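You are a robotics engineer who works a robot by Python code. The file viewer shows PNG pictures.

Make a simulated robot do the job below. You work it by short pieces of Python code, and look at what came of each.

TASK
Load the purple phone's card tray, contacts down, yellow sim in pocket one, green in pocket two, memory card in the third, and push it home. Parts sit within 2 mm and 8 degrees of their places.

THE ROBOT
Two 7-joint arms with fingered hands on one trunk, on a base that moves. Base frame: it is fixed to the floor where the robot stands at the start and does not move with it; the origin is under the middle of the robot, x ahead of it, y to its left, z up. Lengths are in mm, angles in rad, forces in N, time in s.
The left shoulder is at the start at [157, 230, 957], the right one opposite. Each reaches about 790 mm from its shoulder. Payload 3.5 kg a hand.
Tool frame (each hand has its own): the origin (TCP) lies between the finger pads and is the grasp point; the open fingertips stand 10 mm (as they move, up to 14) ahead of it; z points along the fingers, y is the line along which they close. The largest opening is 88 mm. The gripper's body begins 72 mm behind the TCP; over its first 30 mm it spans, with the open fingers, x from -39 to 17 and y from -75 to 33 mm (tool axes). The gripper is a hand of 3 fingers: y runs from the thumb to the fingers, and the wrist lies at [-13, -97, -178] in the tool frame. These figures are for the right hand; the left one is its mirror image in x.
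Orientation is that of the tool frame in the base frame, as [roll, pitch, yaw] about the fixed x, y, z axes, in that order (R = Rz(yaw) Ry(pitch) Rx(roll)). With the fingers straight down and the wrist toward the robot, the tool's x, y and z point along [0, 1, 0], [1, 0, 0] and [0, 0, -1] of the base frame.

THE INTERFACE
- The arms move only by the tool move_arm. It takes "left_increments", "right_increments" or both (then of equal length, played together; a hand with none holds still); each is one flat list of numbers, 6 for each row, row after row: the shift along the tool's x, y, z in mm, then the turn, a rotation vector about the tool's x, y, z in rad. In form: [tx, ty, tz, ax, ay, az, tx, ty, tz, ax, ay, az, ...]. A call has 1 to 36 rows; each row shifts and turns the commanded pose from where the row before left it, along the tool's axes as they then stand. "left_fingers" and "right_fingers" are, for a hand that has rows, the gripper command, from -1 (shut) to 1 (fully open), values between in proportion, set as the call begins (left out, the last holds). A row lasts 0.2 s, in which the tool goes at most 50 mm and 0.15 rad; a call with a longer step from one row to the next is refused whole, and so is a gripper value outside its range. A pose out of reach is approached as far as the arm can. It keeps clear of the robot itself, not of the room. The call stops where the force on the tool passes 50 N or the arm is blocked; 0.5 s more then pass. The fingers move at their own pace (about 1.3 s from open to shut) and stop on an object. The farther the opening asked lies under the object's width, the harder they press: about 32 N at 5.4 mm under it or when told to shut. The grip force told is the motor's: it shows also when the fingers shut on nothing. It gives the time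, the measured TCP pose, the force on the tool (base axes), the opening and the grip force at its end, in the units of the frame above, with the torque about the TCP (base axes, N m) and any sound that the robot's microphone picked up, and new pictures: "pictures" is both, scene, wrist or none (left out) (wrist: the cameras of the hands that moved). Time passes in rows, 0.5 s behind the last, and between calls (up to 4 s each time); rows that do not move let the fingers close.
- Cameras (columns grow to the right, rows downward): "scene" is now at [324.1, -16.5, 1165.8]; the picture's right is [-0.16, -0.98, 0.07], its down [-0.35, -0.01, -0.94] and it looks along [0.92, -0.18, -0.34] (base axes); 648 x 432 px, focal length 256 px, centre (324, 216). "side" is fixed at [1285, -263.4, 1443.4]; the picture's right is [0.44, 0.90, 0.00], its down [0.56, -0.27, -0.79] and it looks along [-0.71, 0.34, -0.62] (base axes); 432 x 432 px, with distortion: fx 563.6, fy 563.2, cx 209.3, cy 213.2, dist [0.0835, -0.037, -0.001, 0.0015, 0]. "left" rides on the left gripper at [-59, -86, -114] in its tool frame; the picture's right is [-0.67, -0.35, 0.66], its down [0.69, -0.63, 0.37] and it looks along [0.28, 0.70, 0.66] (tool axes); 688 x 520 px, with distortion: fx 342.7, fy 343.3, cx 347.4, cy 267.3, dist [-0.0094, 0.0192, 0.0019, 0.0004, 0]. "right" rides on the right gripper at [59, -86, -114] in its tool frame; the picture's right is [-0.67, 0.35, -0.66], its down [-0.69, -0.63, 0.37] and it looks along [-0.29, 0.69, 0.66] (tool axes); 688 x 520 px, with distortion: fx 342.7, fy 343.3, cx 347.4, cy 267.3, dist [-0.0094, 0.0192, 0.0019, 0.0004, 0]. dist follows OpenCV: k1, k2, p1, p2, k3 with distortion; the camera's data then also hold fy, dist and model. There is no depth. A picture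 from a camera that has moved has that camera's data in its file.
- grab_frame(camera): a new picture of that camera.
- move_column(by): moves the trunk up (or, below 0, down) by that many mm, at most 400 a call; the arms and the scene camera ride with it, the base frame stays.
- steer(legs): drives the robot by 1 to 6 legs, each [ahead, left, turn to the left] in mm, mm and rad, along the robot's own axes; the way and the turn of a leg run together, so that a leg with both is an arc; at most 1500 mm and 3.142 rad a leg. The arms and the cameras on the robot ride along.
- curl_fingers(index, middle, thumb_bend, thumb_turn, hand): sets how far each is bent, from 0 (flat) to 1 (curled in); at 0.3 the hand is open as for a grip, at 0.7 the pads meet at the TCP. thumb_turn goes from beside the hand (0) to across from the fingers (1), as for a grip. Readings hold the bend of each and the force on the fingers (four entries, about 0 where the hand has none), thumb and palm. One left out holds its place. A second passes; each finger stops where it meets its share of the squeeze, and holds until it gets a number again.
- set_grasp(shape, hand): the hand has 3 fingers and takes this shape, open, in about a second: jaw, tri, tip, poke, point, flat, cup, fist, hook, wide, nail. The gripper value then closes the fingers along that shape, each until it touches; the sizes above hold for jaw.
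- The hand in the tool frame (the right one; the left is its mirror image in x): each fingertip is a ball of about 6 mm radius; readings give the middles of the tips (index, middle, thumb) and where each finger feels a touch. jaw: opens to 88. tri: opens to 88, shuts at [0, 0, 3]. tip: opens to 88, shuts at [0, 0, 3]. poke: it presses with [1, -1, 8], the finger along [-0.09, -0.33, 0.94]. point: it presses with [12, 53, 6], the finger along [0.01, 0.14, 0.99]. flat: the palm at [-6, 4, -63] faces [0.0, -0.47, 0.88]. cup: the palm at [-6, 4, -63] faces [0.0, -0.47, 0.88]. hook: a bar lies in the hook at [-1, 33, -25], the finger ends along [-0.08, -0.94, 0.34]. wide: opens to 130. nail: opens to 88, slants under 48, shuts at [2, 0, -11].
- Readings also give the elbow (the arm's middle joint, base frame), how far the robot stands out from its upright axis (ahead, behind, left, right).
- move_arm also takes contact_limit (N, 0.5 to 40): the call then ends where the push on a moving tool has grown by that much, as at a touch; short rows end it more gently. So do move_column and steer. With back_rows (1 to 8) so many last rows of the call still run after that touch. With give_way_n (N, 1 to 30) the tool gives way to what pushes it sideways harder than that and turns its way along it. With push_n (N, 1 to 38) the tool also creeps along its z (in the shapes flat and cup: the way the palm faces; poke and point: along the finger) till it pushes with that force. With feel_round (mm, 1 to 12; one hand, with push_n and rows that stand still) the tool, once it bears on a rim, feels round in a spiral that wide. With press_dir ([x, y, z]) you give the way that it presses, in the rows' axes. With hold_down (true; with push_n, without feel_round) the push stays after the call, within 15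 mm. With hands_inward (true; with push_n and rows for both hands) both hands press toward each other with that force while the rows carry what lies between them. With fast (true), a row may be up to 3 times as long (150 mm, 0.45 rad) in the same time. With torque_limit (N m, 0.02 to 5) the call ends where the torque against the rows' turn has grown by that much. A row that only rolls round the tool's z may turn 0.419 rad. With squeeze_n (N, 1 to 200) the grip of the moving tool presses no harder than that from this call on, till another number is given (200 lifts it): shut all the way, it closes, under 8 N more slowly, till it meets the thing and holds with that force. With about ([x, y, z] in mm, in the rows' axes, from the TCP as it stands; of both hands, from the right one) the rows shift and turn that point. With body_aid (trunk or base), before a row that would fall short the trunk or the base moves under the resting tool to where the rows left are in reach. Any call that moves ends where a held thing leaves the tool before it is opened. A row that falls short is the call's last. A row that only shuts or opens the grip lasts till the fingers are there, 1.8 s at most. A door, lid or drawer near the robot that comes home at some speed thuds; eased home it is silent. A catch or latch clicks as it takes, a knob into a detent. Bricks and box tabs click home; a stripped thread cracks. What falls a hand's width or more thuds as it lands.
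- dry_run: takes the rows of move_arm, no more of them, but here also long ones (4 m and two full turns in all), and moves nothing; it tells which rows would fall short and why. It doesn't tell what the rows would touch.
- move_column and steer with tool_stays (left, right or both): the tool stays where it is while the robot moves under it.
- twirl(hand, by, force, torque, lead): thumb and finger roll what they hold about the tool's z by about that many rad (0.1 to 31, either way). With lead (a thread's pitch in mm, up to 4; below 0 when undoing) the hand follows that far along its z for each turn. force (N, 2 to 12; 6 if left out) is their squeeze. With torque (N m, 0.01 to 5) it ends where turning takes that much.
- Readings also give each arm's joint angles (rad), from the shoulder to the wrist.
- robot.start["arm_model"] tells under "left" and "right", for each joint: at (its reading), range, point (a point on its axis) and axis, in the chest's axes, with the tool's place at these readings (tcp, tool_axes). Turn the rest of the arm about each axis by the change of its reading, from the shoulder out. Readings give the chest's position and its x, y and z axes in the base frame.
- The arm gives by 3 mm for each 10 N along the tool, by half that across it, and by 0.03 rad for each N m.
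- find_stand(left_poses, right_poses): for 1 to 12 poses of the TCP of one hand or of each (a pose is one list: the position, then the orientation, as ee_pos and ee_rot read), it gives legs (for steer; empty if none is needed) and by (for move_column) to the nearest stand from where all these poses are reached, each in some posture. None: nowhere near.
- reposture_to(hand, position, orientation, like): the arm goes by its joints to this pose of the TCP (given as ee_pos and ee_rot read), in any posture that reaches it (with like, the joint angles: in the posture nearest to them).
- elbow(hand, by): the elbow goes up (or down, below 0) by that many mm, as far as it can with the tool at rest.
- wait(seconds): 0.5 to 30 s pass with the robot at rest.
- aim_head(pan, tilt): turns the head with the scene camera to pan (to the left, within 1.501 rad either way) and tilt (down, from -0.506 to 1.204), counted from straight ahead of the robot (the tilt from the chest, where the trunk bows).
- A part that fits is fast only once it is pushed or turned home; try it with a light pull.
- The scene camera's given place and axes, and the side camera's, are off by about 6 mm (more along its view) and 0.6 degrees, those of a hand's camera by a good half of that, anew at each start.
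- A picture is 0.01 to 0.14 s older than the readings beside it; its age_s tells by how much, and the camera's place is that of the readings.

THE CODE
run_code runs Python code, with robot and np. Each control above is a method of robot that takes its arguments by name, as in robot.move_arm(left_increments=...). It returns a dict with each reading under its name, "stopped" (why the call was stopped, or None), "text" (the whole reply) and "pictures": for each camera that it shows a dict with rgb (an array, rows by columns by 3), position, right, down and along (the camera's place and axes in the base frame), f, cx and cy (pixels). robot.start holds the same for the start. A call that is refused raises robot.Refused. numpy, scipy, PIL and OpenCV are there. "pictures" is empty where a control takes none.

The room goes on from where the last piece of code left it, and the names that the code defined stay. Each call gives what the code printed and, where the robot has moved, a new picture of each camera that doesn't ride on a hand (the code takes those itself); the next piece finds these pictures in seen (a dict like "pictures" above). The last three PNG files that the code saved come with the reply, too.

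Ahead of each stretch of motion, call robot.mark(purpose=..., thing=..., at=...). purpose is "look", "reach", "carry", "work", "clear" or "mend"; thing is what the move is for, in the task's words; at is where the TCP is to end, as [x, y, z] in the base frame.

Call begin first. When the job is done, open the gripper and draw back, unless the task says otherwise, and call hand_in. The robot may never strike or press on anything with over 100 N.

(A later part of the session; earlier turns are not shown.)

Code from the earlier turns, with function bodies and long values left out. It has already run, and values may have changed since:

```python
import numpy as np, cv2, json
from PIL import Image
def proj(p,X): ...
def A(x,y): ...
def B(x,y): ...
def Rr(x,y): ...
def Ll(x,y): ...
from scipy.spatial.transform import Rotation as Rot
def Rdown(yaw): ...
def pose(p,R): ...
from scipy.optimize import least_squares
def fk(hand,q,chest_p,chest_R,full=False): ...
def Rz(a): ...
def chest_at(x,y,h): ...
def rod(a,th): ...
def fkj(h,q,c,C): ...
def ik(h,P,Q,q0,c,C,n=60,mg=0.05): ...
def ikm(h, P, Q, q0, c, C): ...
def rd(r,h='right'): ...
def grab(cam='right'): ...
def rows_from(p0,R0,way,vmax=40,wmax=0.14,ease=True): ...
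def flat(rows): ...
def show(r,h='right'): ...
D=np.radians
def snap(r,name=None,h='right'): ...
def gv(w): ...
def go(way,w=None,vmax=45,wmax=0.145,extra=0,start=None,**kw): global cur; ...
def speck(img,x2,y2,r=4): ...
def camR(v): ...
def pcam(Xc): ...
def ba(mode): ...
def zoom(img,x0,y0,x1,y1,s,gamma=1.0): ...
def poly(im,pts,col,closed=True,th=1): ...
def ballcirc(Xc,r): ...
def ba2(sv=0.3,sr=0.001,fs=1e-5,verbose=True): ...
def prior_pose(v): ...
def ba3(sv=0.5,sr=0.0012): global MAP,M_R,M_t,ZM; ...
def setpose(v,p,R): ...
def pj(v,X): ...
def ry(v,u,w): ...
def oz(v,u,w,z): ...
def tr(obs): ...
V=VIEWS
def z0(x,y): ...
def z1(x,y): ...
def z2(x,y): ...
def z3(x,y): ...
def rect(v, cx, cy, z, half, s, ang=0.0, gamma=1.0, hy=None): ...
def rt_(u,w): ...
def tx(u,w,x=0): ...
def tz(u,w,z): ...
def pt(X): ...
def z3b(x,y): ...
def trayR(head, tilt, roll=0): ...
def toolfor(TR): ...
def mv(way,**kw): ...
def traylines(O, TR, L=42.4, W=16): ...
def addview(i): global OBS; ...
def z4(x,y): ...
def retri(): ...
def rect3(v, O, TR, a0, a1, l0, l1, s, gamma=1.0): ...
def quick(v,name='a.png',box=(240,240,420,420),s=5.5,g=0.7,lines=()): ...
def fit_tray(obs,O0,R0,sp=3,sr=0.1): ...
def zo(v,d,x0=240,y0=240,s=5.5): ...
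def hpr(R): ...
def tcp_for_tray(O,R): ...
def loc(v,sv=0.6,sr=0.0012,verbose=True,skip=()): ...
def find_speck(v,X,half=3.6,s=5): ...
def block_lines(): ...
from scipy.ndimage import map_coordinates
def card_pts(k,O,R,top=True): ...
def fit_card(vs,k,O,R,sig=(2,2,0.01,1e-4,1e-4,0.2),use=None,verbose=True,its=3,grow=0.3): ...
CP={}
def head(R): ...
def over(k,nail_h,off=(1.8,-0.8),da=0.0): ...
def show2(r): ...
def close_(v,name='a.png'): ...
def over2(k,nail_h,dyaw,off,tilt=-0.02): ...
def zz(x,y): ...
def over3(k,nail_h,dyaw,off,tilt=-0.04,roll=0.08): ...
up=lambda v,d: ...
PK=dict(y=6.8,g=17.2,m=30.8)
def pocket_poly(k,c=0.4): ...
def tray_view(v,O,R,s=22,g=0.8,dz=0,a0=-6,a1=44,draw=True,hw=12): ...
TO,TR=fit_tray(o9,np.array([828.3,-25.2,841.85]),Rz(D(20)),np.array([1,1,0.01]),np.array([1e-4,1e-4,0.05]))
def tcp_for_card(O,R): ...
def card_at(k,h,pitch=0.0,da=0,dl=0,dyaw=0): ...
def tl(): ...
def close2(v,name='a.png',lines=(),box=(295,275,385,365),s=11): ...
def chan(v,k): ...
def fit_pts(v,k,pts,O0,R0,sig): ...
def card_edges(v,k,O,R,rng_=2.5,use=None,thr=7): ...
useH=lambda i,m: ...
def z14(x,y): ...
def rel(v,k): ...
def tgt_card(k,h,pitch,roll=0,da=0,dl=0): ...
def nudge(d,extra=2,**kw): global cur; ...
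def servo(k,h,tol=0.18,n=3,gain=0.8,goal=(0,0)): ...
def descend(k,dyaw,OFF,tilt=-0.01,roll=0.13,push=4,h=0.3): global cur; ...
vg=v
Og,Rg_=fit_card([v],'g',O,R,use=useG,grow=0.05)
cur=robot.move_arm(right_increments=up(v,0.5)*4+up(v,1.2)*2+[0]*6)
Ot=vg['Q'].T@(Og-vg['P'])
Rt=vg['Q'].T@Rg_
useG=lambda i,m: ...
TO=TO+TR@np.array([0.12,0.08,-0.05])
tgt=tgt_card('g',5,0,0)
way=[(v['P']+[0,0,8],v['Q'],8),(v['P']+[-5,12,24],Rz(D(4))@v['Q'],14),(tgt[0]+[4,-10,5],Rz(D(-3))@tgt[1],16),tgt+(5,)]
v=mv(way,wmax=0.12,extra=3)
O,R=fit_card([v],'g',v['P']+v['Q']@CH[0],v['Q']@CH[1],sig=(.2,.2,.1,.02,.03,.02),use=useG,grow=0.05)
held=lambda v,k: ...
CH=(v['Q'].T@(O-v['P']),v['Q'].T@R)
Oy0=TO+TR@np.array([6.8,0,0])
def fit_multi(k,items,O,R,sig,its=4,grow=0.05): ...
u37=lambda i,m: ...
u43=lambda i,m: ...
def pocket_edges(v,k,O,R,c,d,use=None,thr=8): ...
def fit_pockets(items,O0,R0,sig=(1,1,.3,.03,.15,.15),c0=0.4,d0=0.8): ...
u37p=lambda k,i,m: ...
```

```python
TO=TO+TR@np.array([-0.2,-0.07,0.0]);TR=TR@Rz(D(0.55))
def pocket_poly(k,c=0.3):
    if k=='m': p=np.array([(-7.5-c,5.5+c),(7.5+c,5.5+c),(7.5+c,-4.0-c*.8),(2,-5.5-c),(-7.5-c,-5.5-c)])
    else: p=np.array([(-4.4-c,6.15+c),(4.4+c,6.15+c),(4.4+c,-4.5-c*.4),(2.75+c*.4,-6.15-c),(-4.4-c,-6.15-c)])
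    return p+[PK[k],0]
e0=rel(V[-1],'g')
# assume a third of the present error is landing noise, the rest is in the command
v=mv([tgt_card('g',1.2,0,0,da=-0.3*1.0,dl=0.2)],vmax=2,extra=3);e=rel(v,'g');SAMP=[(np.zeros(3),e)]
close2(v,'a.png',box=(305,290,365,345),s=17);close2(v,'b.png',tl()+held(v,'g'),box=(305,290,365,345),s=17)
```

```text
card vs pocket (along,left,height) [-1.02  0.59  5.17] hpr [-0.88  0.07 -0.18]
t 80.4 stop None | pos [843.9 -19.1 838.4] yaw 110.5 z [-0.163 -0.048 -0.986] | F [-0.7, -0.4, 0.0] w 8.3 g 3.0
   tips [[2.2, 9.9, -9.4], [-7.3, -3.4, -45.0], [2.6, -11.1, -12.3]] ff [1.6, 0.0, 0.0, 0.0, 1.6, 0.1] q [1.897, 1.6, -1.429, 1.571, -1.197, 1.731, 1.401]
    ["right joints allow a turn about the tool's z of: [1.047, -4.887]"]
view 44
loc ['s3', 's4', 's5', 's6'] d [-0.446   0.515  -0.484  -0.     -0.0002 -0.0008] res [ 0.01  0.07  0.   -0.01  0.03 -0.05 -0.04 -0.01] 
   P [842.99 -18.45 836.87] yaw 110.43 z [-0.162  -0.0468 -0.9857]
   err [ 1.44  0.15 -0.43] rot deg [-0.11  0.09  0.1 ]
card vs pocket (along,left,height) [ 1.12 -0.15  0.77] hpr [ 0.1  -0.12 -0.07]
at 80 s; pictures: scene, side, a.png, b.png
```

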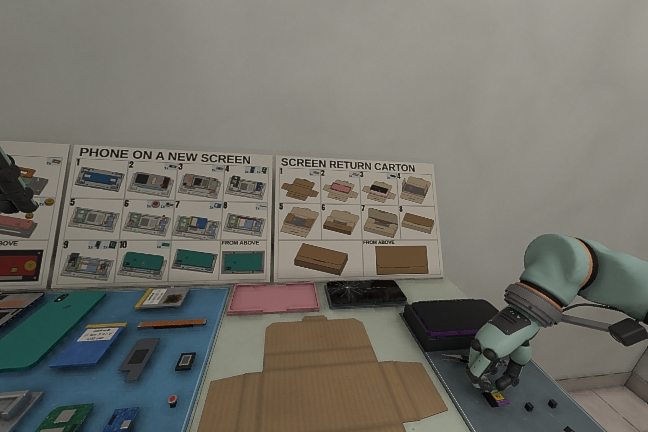

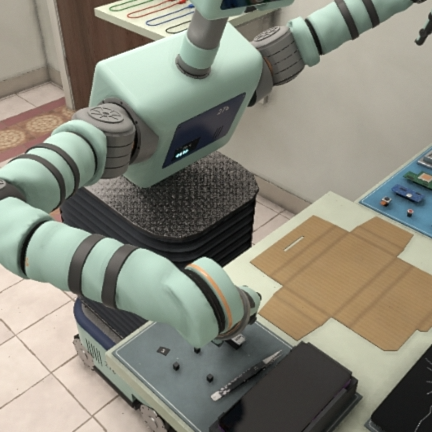

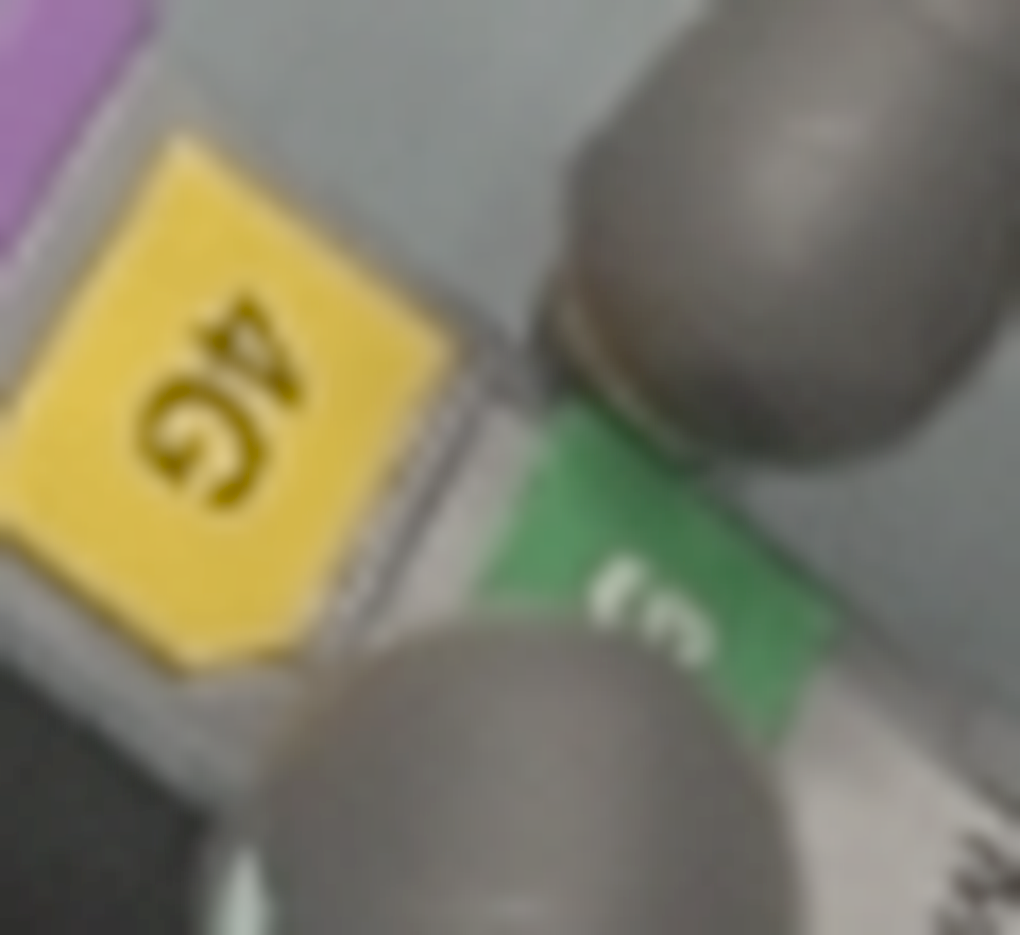

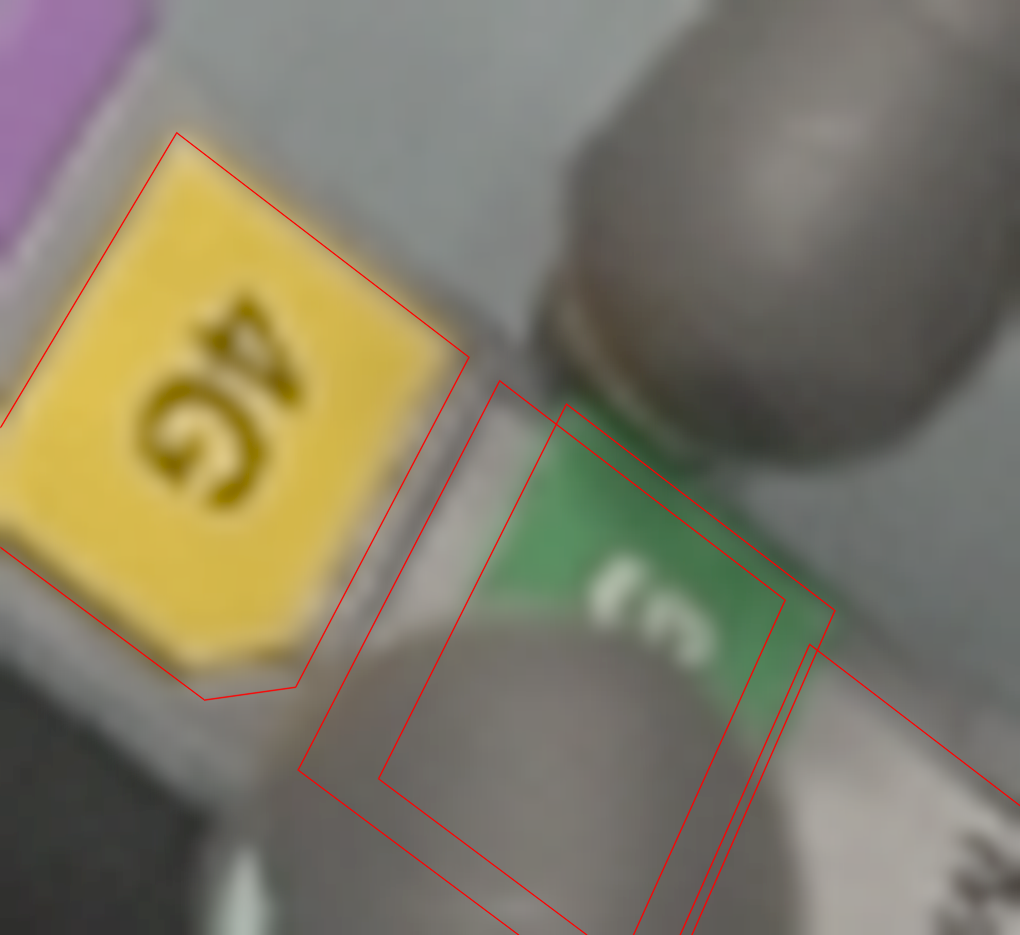

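```python
CMD=np.zeros(3);SAMP=[np.array([1.12,-0.15,0.77]),np.array([-0.3,0.2,1.2])]  # landing minus command
def trim(k,h=1.0,tol=0.2,n=3,goal=(0,0)):
    global CMD
    g=np.array([goal[0],goal[1],h])
    for it in range(n):
        want=g-np.mean(SAMP,0);d=want-CMD
        if np.linalg.norm(d)<0.06: d=d/np.linalg.norm(d)*0.06
        CMD=CMD+d;v=nudge(TR@d,extra=1);e=rel(v,k);SAMP.append(e-CMD);print('   q',cur['right_joint angles'],'offset',SAMP[-1].round(2))
        if np.abs(e[:2]-g[:2]).max()<tol and e[2]<1.9: return True
    return False
print(trim('g',n=2))
```

```text
view 45
asked [-0.38 -0.17  0.01] got [0.01 0.01 0.03] F None ff [1.6, 0.1, 0.1, 0.0, 1.5, 0.0] ['s3', 's4', 's5', 's6'] None
card vs pocket (along,left,height) [ 1.13 -0.14  0.8 ] hpr [ 0.1  -0.12 -0.07]
   q [1.897, 1.6, -1.429, 1.573, -1.197, 1.731, 1.401] offset [ 1.54 -0.12  0.78]
view 46
asked [-0.37 -0.09  0.07] got [-0.9   0.53  0.28] F None ff [1.5, 0.0, 0.0, 0.0, 1.6, 0.0] ['s3', 's4', 's5', 's6'] None
card vs pocket (along,left,height) [0.47 0.67 1.08] hpr [ 0.09 -0.09 -0.08]
   q [1.897, 1.602, -1.429, 1.576, -1.197, 1.73, 1.405] offset [1.25 0.65 1.  ]
False
at 81 s; pictures: scene, side
```

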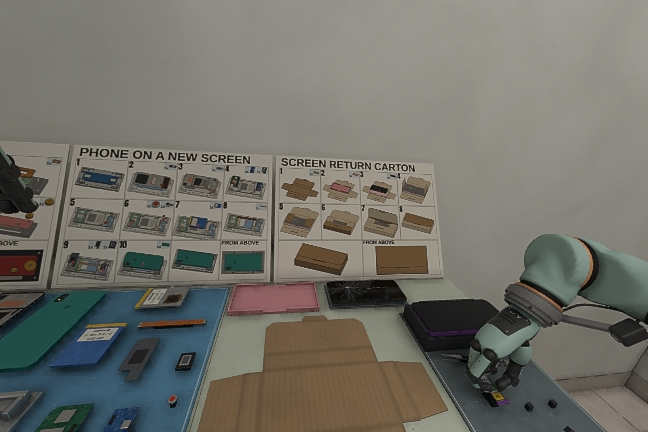

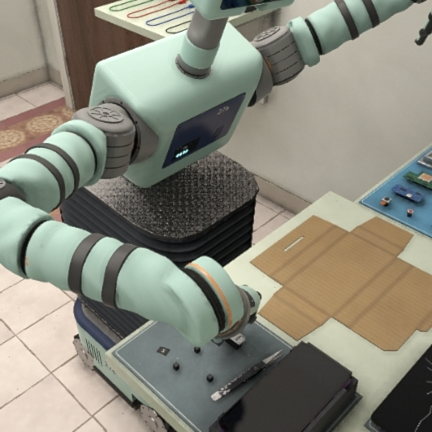

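```python
def step(k,d):
    global CMD
    CMD=CMD+np.array(d);v=nudge(TR@np.array(d),extra=1);e=rel(v,k);SAMP.append(e-CMD);print('   q',cur['right_joint angles'],'offset',SAMP[-1].round(2),'tcp',cur['right_ee_pos']);return e
e=step('g',[-0.47,-0.45,0])
```

```text
view 47
asked [-0.28 -0.59 -0.  ] got [-0.39 -0.81 -0.42] F None ff [1.6, 0.1, 0.1, 0.0, 1.6, 0.0] ['s3', 's4', 's5', 's6'] None
card vs pocket (along,left,height) [-0.17  0.05  0.66] hpr [ 0.07 -0.14 -0.15]
   q [1.895, 1.606, -1.429, 1.58, -1.196, 1.728, 1.403] offset [1.09 0.48 0.58] tcp [842.2, -19.7, 837.1]
at 82 s; pictures: scene, side
```

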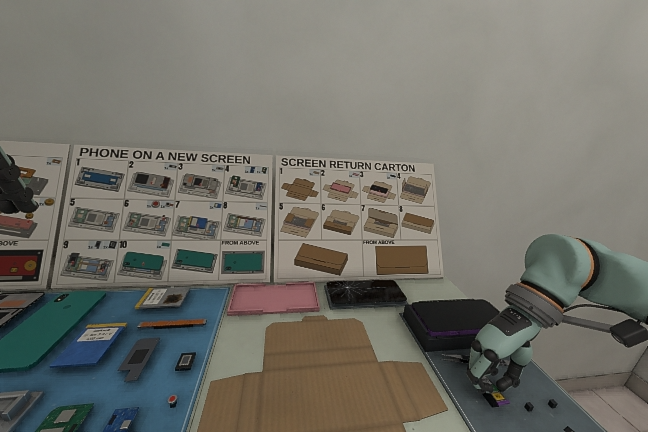

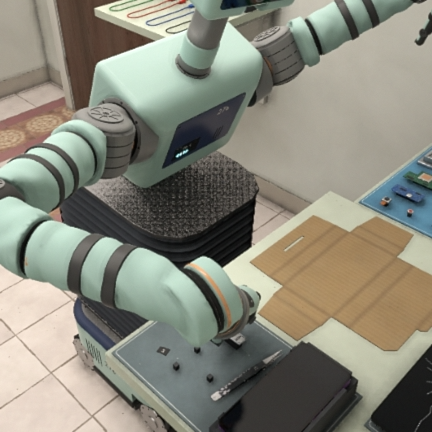

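```python
v=V[-1]
O,R=fit_card([v],'g',v['P']+v['Q']@CH[0],v['Q']@CH[1],sig=(.3,.3,.001,.0001,.0001,.03),use=useG,grow=0.05);print('green',TR.T@(O-TO)-[PK['g'],0,.7])
fit_multi('y',[(v,u43)],TO+TR@[6.8,0,-0.05],TR,(1,1,.001,.0001,.0001,.1))
a=tray_view(v,TO,TR,s=34,a0=-2,a1=30,hw=10.5,draw=True);b=tray_view(v,TO,TR,s=34,a0=-2,a1=30,hw=10.5,draw=True,dz=(O-TO)[2])
Image.fromarray(a).save('a.png');Image.fromarray(b).save('b.png')
```

```text
g O [844.06 -18.91 843.16] hpr [20.19 -0.14 -0.15] n 26 rms 0.09 grow -0.02
green [-0.16691462  0.10522918  0.661915  ]
y vs pocket [-0.22  0.33 -0.05] hpr [-0.03 -0.   -0.  ] n [81] rms 0.05
at 82 s; pictures: a.png, b.png
```

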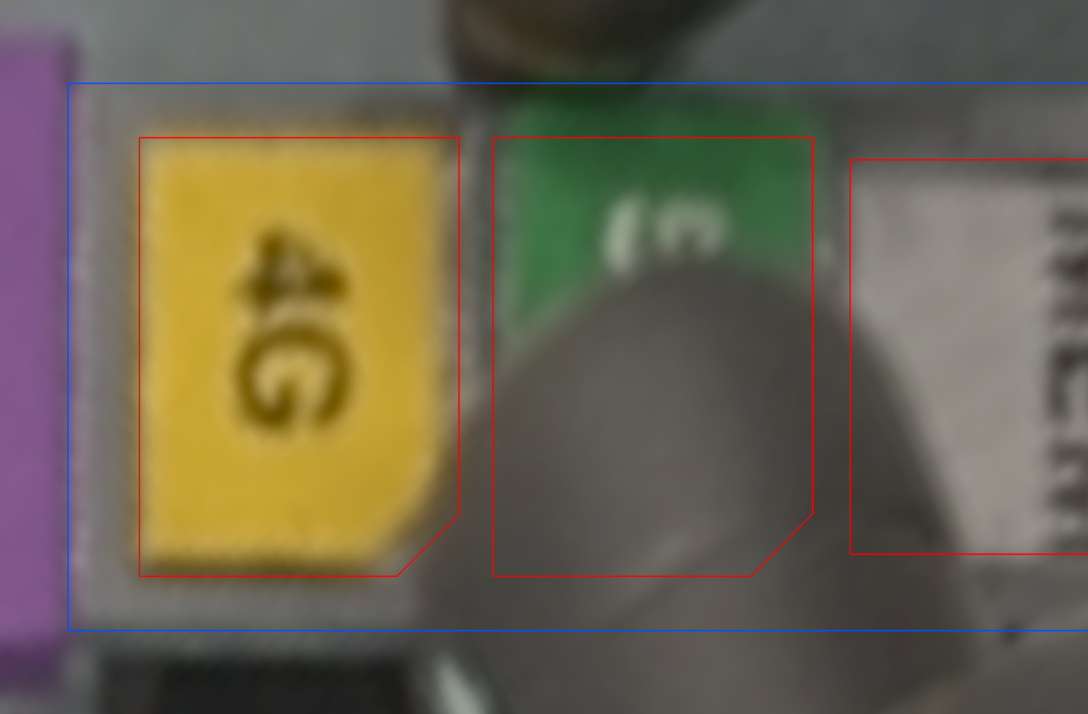

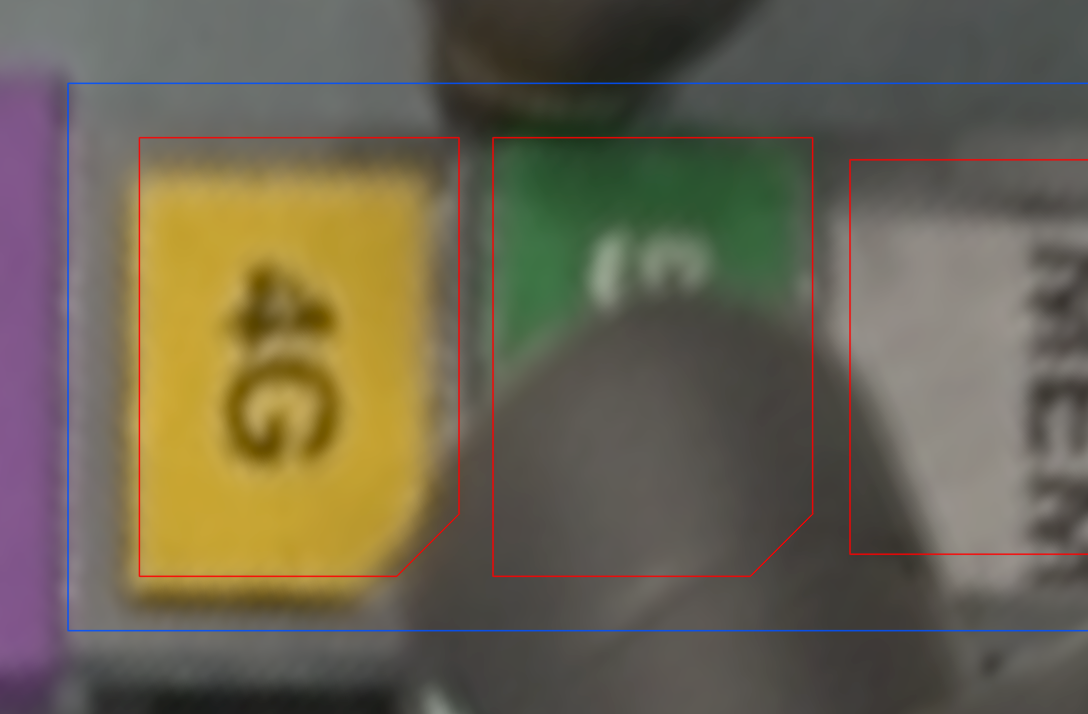

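```python
robot.mark(purpose="clear",thing="green sim",at=[842,-19,852])
cur=robot.move_arm(right_increments=[0]*6*2,right_fingers=gv(12));show2(cur)
v=snap(cur);loc(v)
close2(v,'a.png',box=(300,285,370,350),s=15)
useG2=lambda i,m:(i==0) or (i==4 and 2.5<m[1]) or (i==1 and m[1]>3.5)
fit_multi('g',[(v,useG2)],TO+TR@[17.2,0,-0.05],TR,(1,1,.001,.0001,.0001,.1))
fit_multi('y',[(v,u43)],TO+TR@[6.8,0,-0.05],TR,(1,1,.001,.0001,.0001,.1))
Image.fromarray(tray_view(v,TO,TR,s=34,a0=-2,a1=30,hw=10.5,draw=True)).save('b.png')
```

```text
t 83.1 stop None | pos [842.1 -19.7 837.1] yaw 110.5 z [-0.163 -0.048 -0.986] | F [-0.1, 0.2, -0.7] w 11.0 g 0.2
   tips [[2.2, 11.5, -10.3], [-7.3, -3.4, -45.0], [1.7, -14.0, -12.0]] ff [0.0, 0.0, 0.0, 0.1, 0.1, 0.1] q [1.897, 1.606, -1.429, 1.58, -1.196, 1.728, 1.403]
    ["right joints allow a turn about the tool's z of: [1.047, -4.887]"]
   touch None meanF [0.3, 0.13, 0.39] bend [0.73, 0.97, 0.5, 1.0]
view 48
loc ['s3', 's4', 's5', 's6'] d [-0.5701  0.2668 -0.2614  0.0001 -0.0002 -0.0005] res [ 0.06  0.06  0.   -0.09 -0.03  0.01 -0.02  0.01] 
   P [841.66 -18.7  836.77] yaw 110.4 z [-0.1619 -0.0483 -0.9856]
g vs pocket [ 0.24  0.69 -0.05] hpr [1.72 0.   0.  ] n [37] rms 0.07
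y vs pocket [-0.22  0.33 -0.05] hpr [-0.18 -0.   -0.  ] n [81] rms 0.05
at 83 s; pictures: scene, side, a.png, b.png
```

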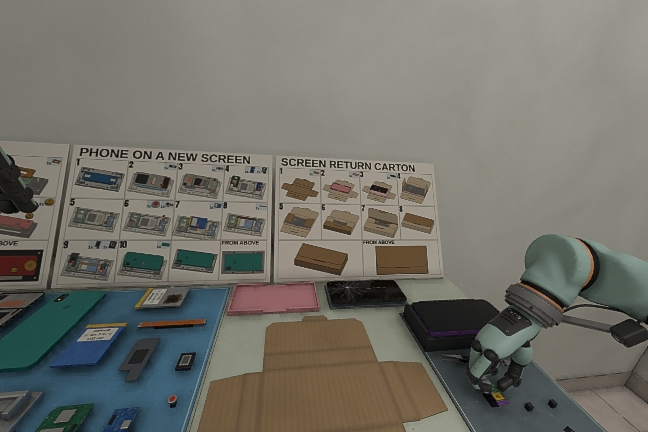

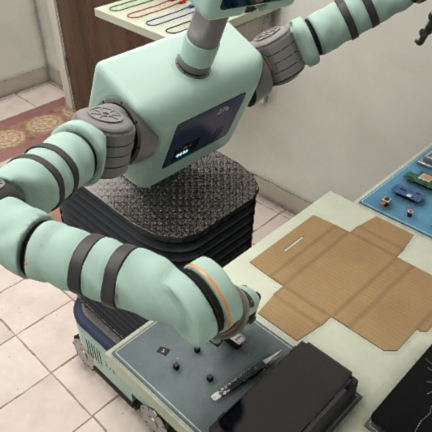

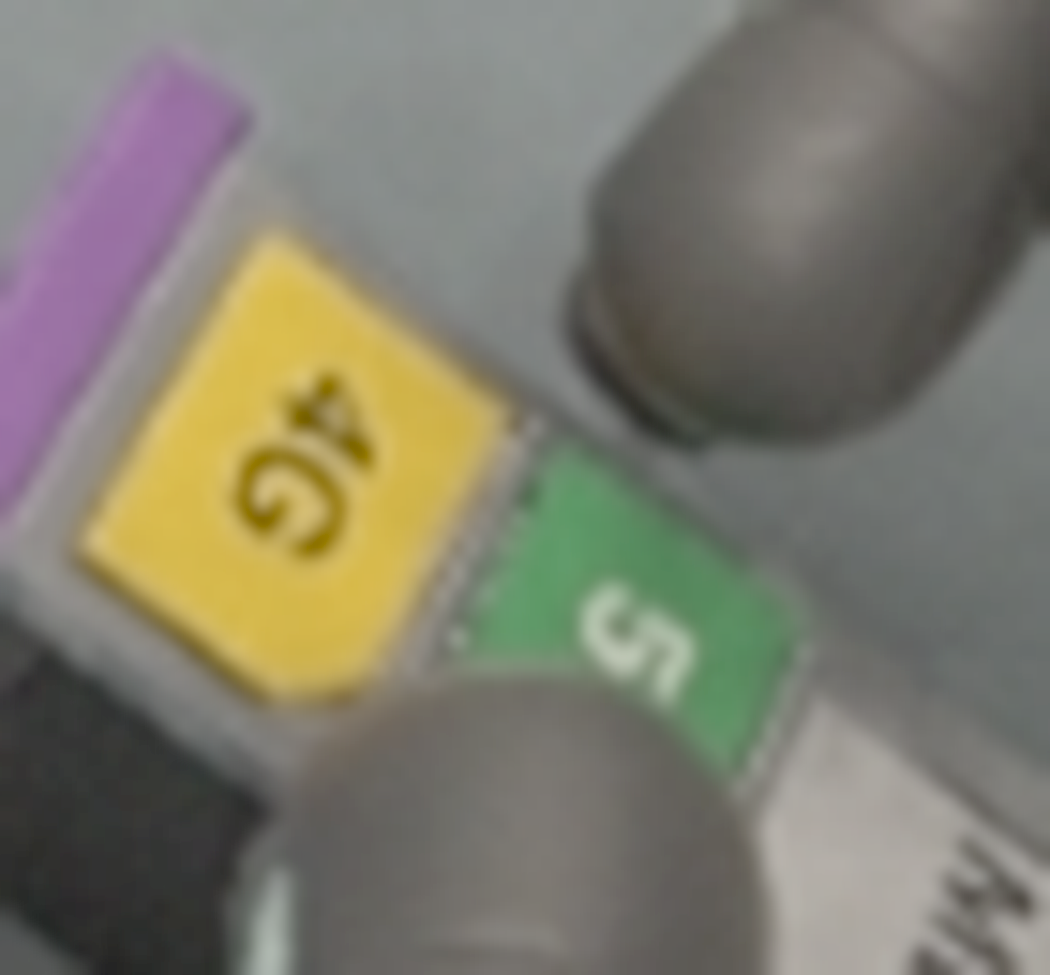

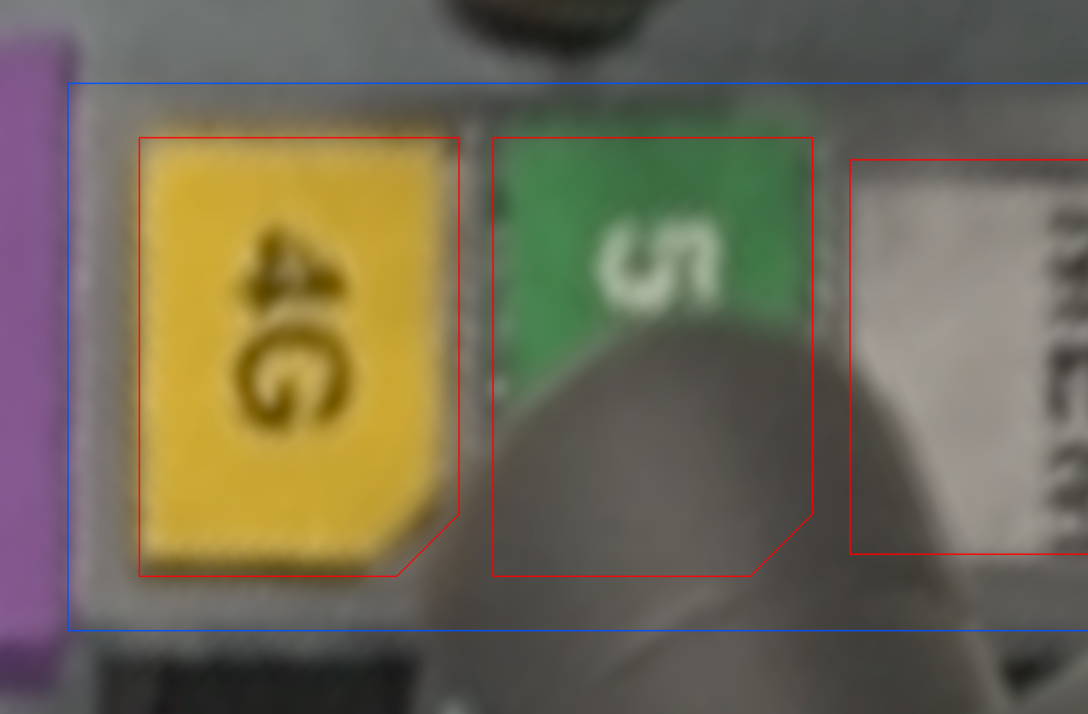

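```python
v=V[-1];p0=v['P'].copy();Q0=v['Q'].copy()
v=mv([(p0+[0,0,4],Q0,2),(p0+[0,0,12],Q0,8),(p0+[-2,-8,24],Rz(D(14))@Q0)],extra=1)
close2(v,'a.png',box=(270,310,360,400),s=11)
Image.fromarray(tray_view(v,TO,TR,s=24,a0=-4,a1=42,hw=10.5,draw=True)).save('b.png')
```

```text
t 84.7 stop None | pos [840.7 -27.5 860.4] yaw 124.6 z [-0.14  -0.079 -0.987] | F [0.3, -0.2, -0.8] w 12.8 g 0.0
   tips [[1.7, 12.1, -10.1], [-6.8, -3.2, -39.7], [1.7, -14.0, -12.0]] ff [0.0, 0.0, 0.0, 0.0, 0.0, 0.0] q [1.967, 1.546, -1.44, 1.484, -1.328, 2.023, 1.087]
    ["right joints allow a turn about the tool's z of: [1.396, -4.538]"]
view 49
loc ['s3', 's4', 's5', 's6'] d [-0.3461 -0.2604  0.357  -0.0001  0.0002 -0.0006] res [ 0.03 -0.01 -0.01  0.02  0.04 -0.02 -0.05 -0.  ] 
   P [839.99 -27.49 861.15] yaw 124.51 z [-0.1412 -0.0791 -0.9868]
   err [ 0.33 -0.79  0.38] rot deg [ 0.42 -0.24  0.1 ]
at 85 s; pictures: scene, side, a.png, b.png
```

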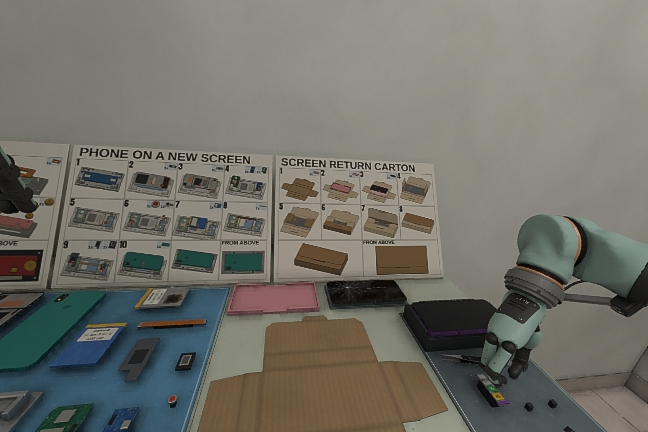

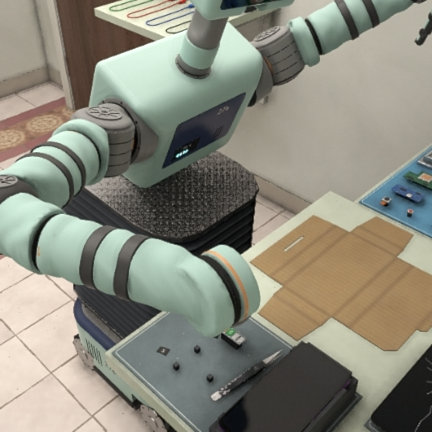

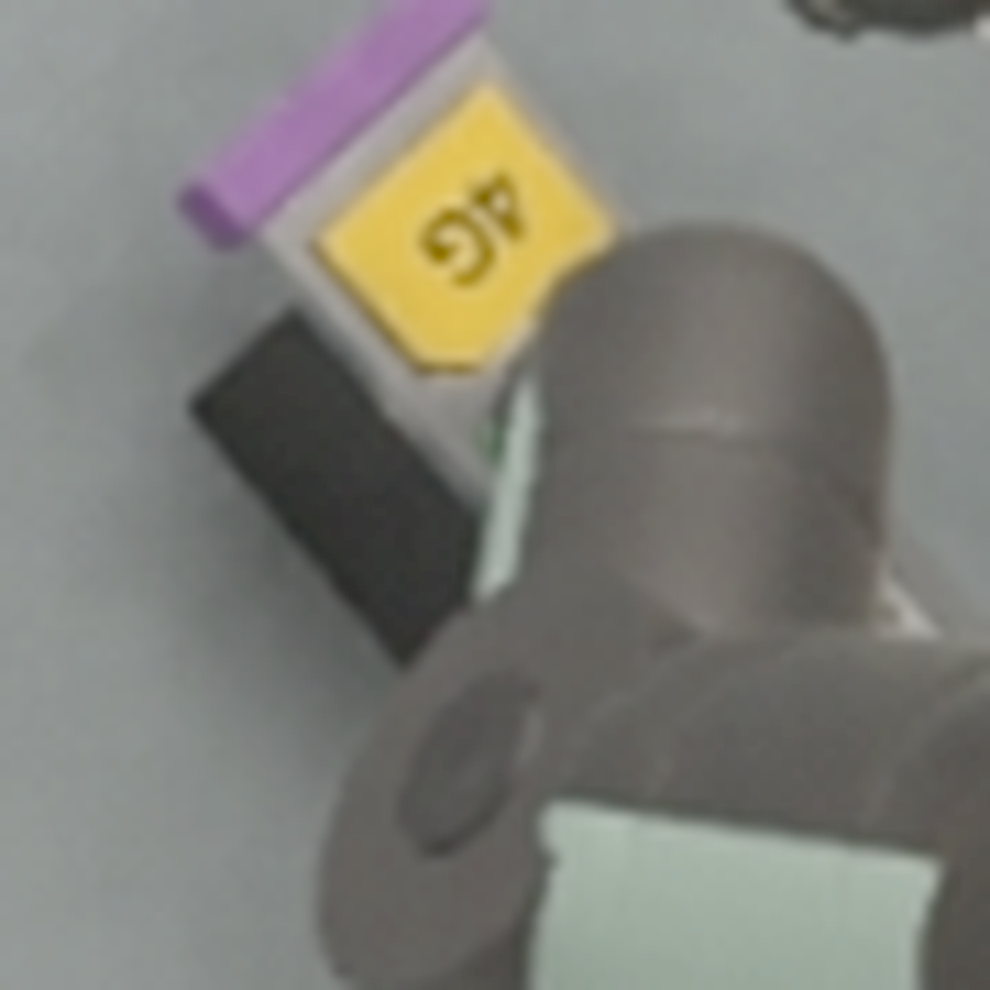

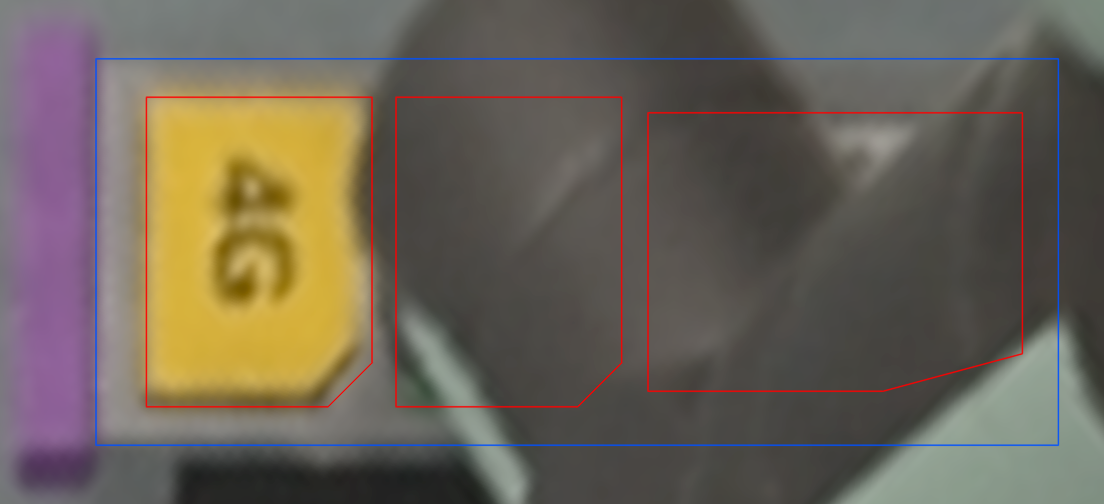

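```python
CP['m']=(np.array([818.28,-107.52,ZM+0.8]),Rz(D(215.65)))
OFF=(-1.8,0.2);v=V[-1]
tg=over3('m',7,90,OFF,tilt=-0.01,roll=0.13)
def Qr(yaw,roll=0.13): return Rdown(D(yaw))@Rot.from_rotvec([-0.01,roll,0]).as_matrix()
way=[([834,-62,858],Qr(185)),([824,-95,848],Qr(250)),tg]
rows=rows_from(v['P'],v['Q'],way+[over3('m',-1,90,OFF,tilt=-0.01,roll=0.13)],45,0.148);print(len(rows))
print(robot.dry_run(right_increments=flat(rows))['text'])
```

```text
24
every row is in reach
right fingertips at the last pose, as now bent (base frame): [[829.0, -116.0, 829.0], [809.0, -111.0, 857.0], [814.0, -95.0, 831.0]]
at 85 s; pictures: scene, side
```

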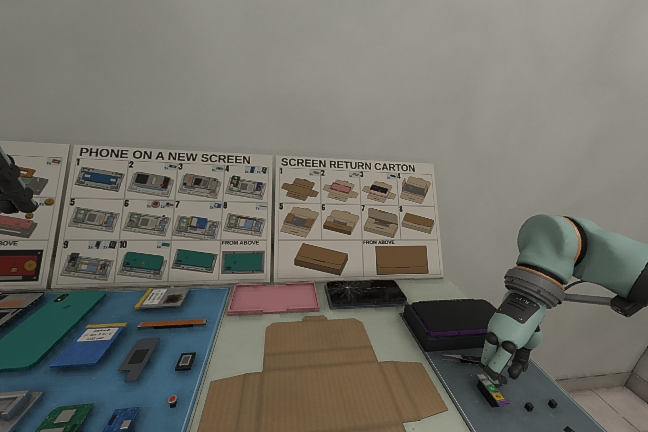

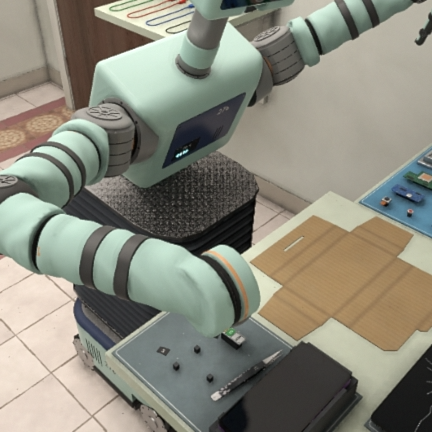

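```python
robot.mark(purpose="reach",thing="memory card",at=[float(x) for x in over3('m',0,90,OFF,tilt=-0.01,roll=0.13)[0]])
va=mv(way[:2],wmax=0.148,extra=1)
vb=mv(way[2:],wmax=0.148,extra=4)
Image.fromarray(vb['rgb']).resize((1376,1040),Image.BICUBIC).save('r.png')
Image.fromarray(np.vstack([tray_view(x,TO,TR,s=24,a0=-4,a1=42,hw=10.5,draw=False) for x in(va,vb)])).save('b.png')
for x in(va,vb):
    print('cam dir',(TR.T@(x['c']-TO-TR@[17,0,0])).round(0))
```

```text
t 88.9 stop None | pos [825.1 -96.8 849.4] yaw -109.8 z [ 0.118 -0.059 -0.991] | F [-0.4, 1.1, -1.3] w 12.8 g 0.0
   tips [[1.7, 12.1, -10.1], [-6.8, -3.2, -39.7], [1.7, -14.0, -12.0]] ff [0.0, 0.0, 0.0, 0.1, 0.0, 0.1] q [2.613, 1.461, -2.206, 1.951, -2.285, 2.435, -1.009]
    ["right joints allow a turn about the tool's z of: [3.491, -2.443]"]
view 50
loc ['s3', 's4', 's6', 's7'] d [ 0.5696  0.3521 -0.0131  0.0001  0.     -0.0008] res [ 0.03  0.04 -0.06 -0.02  0.02 -0.05  0.01  0.05] 
   P [825.15 -96.14 848.48] yaw -109.84 z [ 0.1171 -0.0578 -0.9914]
   err [ 1.15 -1.14  0.48] rot deg [-0.26  0.08  0.19]
t 91.2 stop None | pos [ 820.  -106.3  827. ] yaw -54.3 z [ 0.113  0.066 -0.991] | F [0.0, -0.3, -0.2] w 12.8 g 0.1
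   tips [[1.7, 12.1, -10.1], [-6.8, -3.2, -39.7], [1.7, -14.0, -12.0]] ff [0.0, 0.0, 0.1, 0.0, 0.0, 0.0] q [2.608, 1.841, -2.131, 2.374, -2.662, 2.11, -1.585]
    ["right joints allow a turn about the tool's z of: [4.538, -1.396]"]
view 51
loc ['s4', 's5', 's6'] d [-0.2412  0.1891  0.0332 -0.0001  0.     -0.0001] res [-0.04  0.01  0.01 -0.02  0.03  0.02] 
   P [ 819.01 -106.27  826.89] yaw -54.44 z [ 0.1116  0.066  -0.9916]
   err [-1.16 -0.29  1.09] rot deg [-0.08 -0.02 -0.05]
cam dir [ 41. -28. 124.]
cam dir [-36.  19. 103.]
at 91 s; pictures: scene, side, r.png, b.png
```

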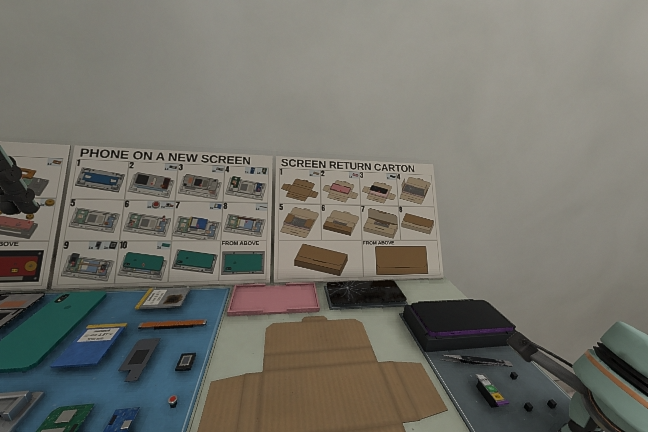

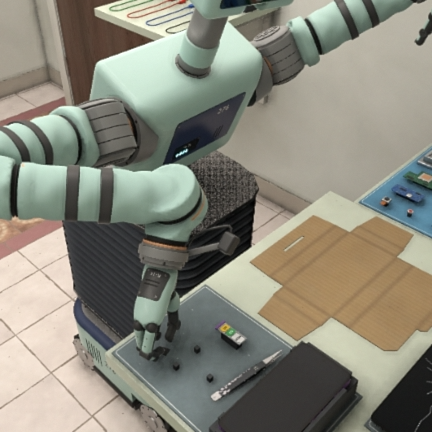

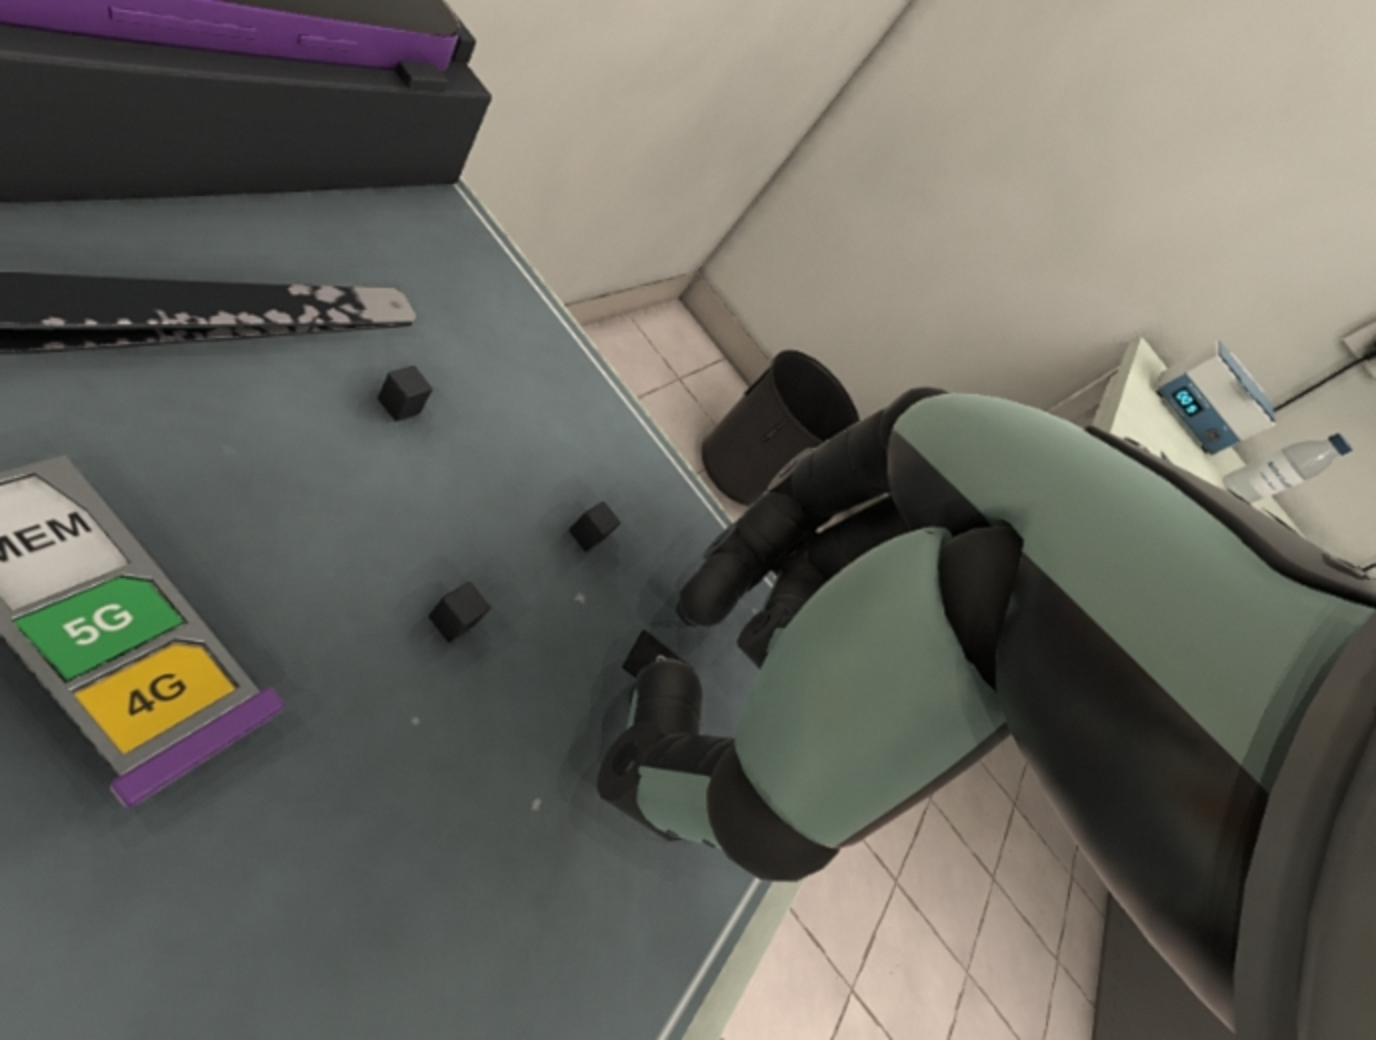

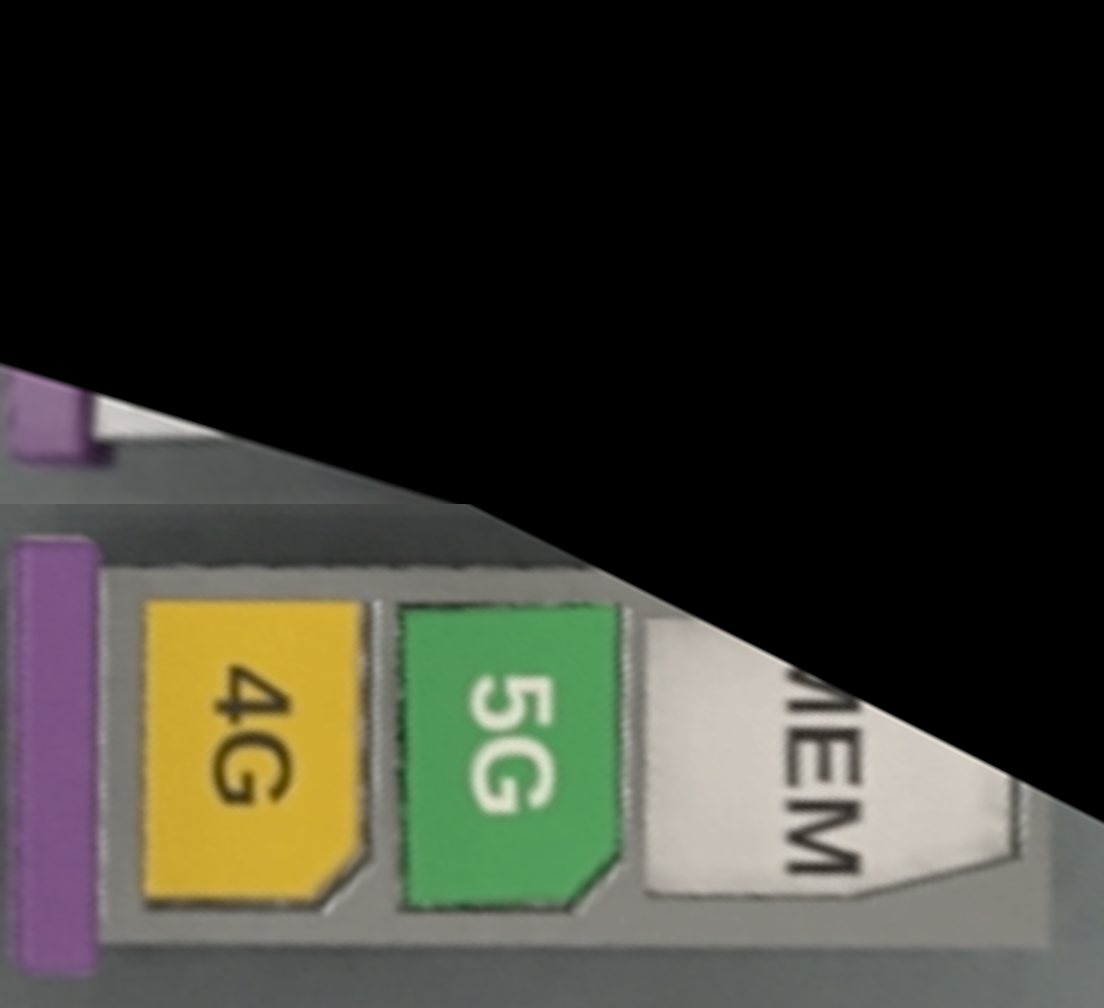

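```python
Oy,Ry=fit_multi('y',[(V[51],None),(V[48],u43),(V[42],None),(V[37],u37)],TO+TR@[6.8,0,0],TR,(1,1,1,.1,.1,.1))
Oy,Ry=fit_multi('y',[(V[51],None),(V[48],u43)],TO+TR@[6.8,0,0],TR,(1,1,1,.1,.1,.1))
Og,Rg_=fit_multi('g',[(V[51],None),(V[48],useG2)],TO+TR@[17.2,0,0],TR,(1,1,1,.1,.1,.1))
for k,(O,R) in (('y',(Oy,Ry)),('g',(Og,Rg_))): print(k,((card_pts(k,O,R)-TO)@TR).round(2).tolist())
for k in 'yg': fit_multi(k,[(V[51],None)],TO+TR@[PK[k],0,0],TR,(1,1,.001,.0001,.0001,.1))
Image.fromarray(tray_view(V[51],TO,TR,s=44,a0=0,a1=25,hw=9,draw=False)).save('a.png')
Image.fromarray(tray_view(V[51],TO,TR,s=24,a0=-4,a1=42,hw=10.5,draw=True)).save('b.png')
```

```text
y vs pocket [-0.28  0.26  0.08] hpr [-0.28 -0.32  0.15] n [101, 81, 101, 37] rms 0.13
y vs pocket [-0.27  0.26  0.04] hpr [-0.35 -0.73 -0.1 ] n [101, 81] rms 0.14
g vs pocket [0.04 0.06 0.36] hpr [ 2.03 -0.65  4.02] n [101, 37] rms 0.13
y [[2.17, 6.43, 0.09], [10.97, 6.38, -0.02], [10.9, -4.27, -0.01], [9.24, -5.91, 0.02], [2.09, -5.87, 0.11]]
g [[12.63, 6.03, 0.84], [21.42, 6.35, 0.74], [21.79, -4.27, -0.0], [20.2, -5.97, -0.1], [13.05, -6.23, -0.02]]
y vs pocket [-0.27  0.25 -0.  ] hpr [-0.3 -0.  -0. ] n [101] rms 0.18
g vs pocket [ 0.16  0.01 -0.  ] hpr [0.94 0.   0.  ] n [101] rms 0.28
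at 91 s; pictures: a.png, b.png
```

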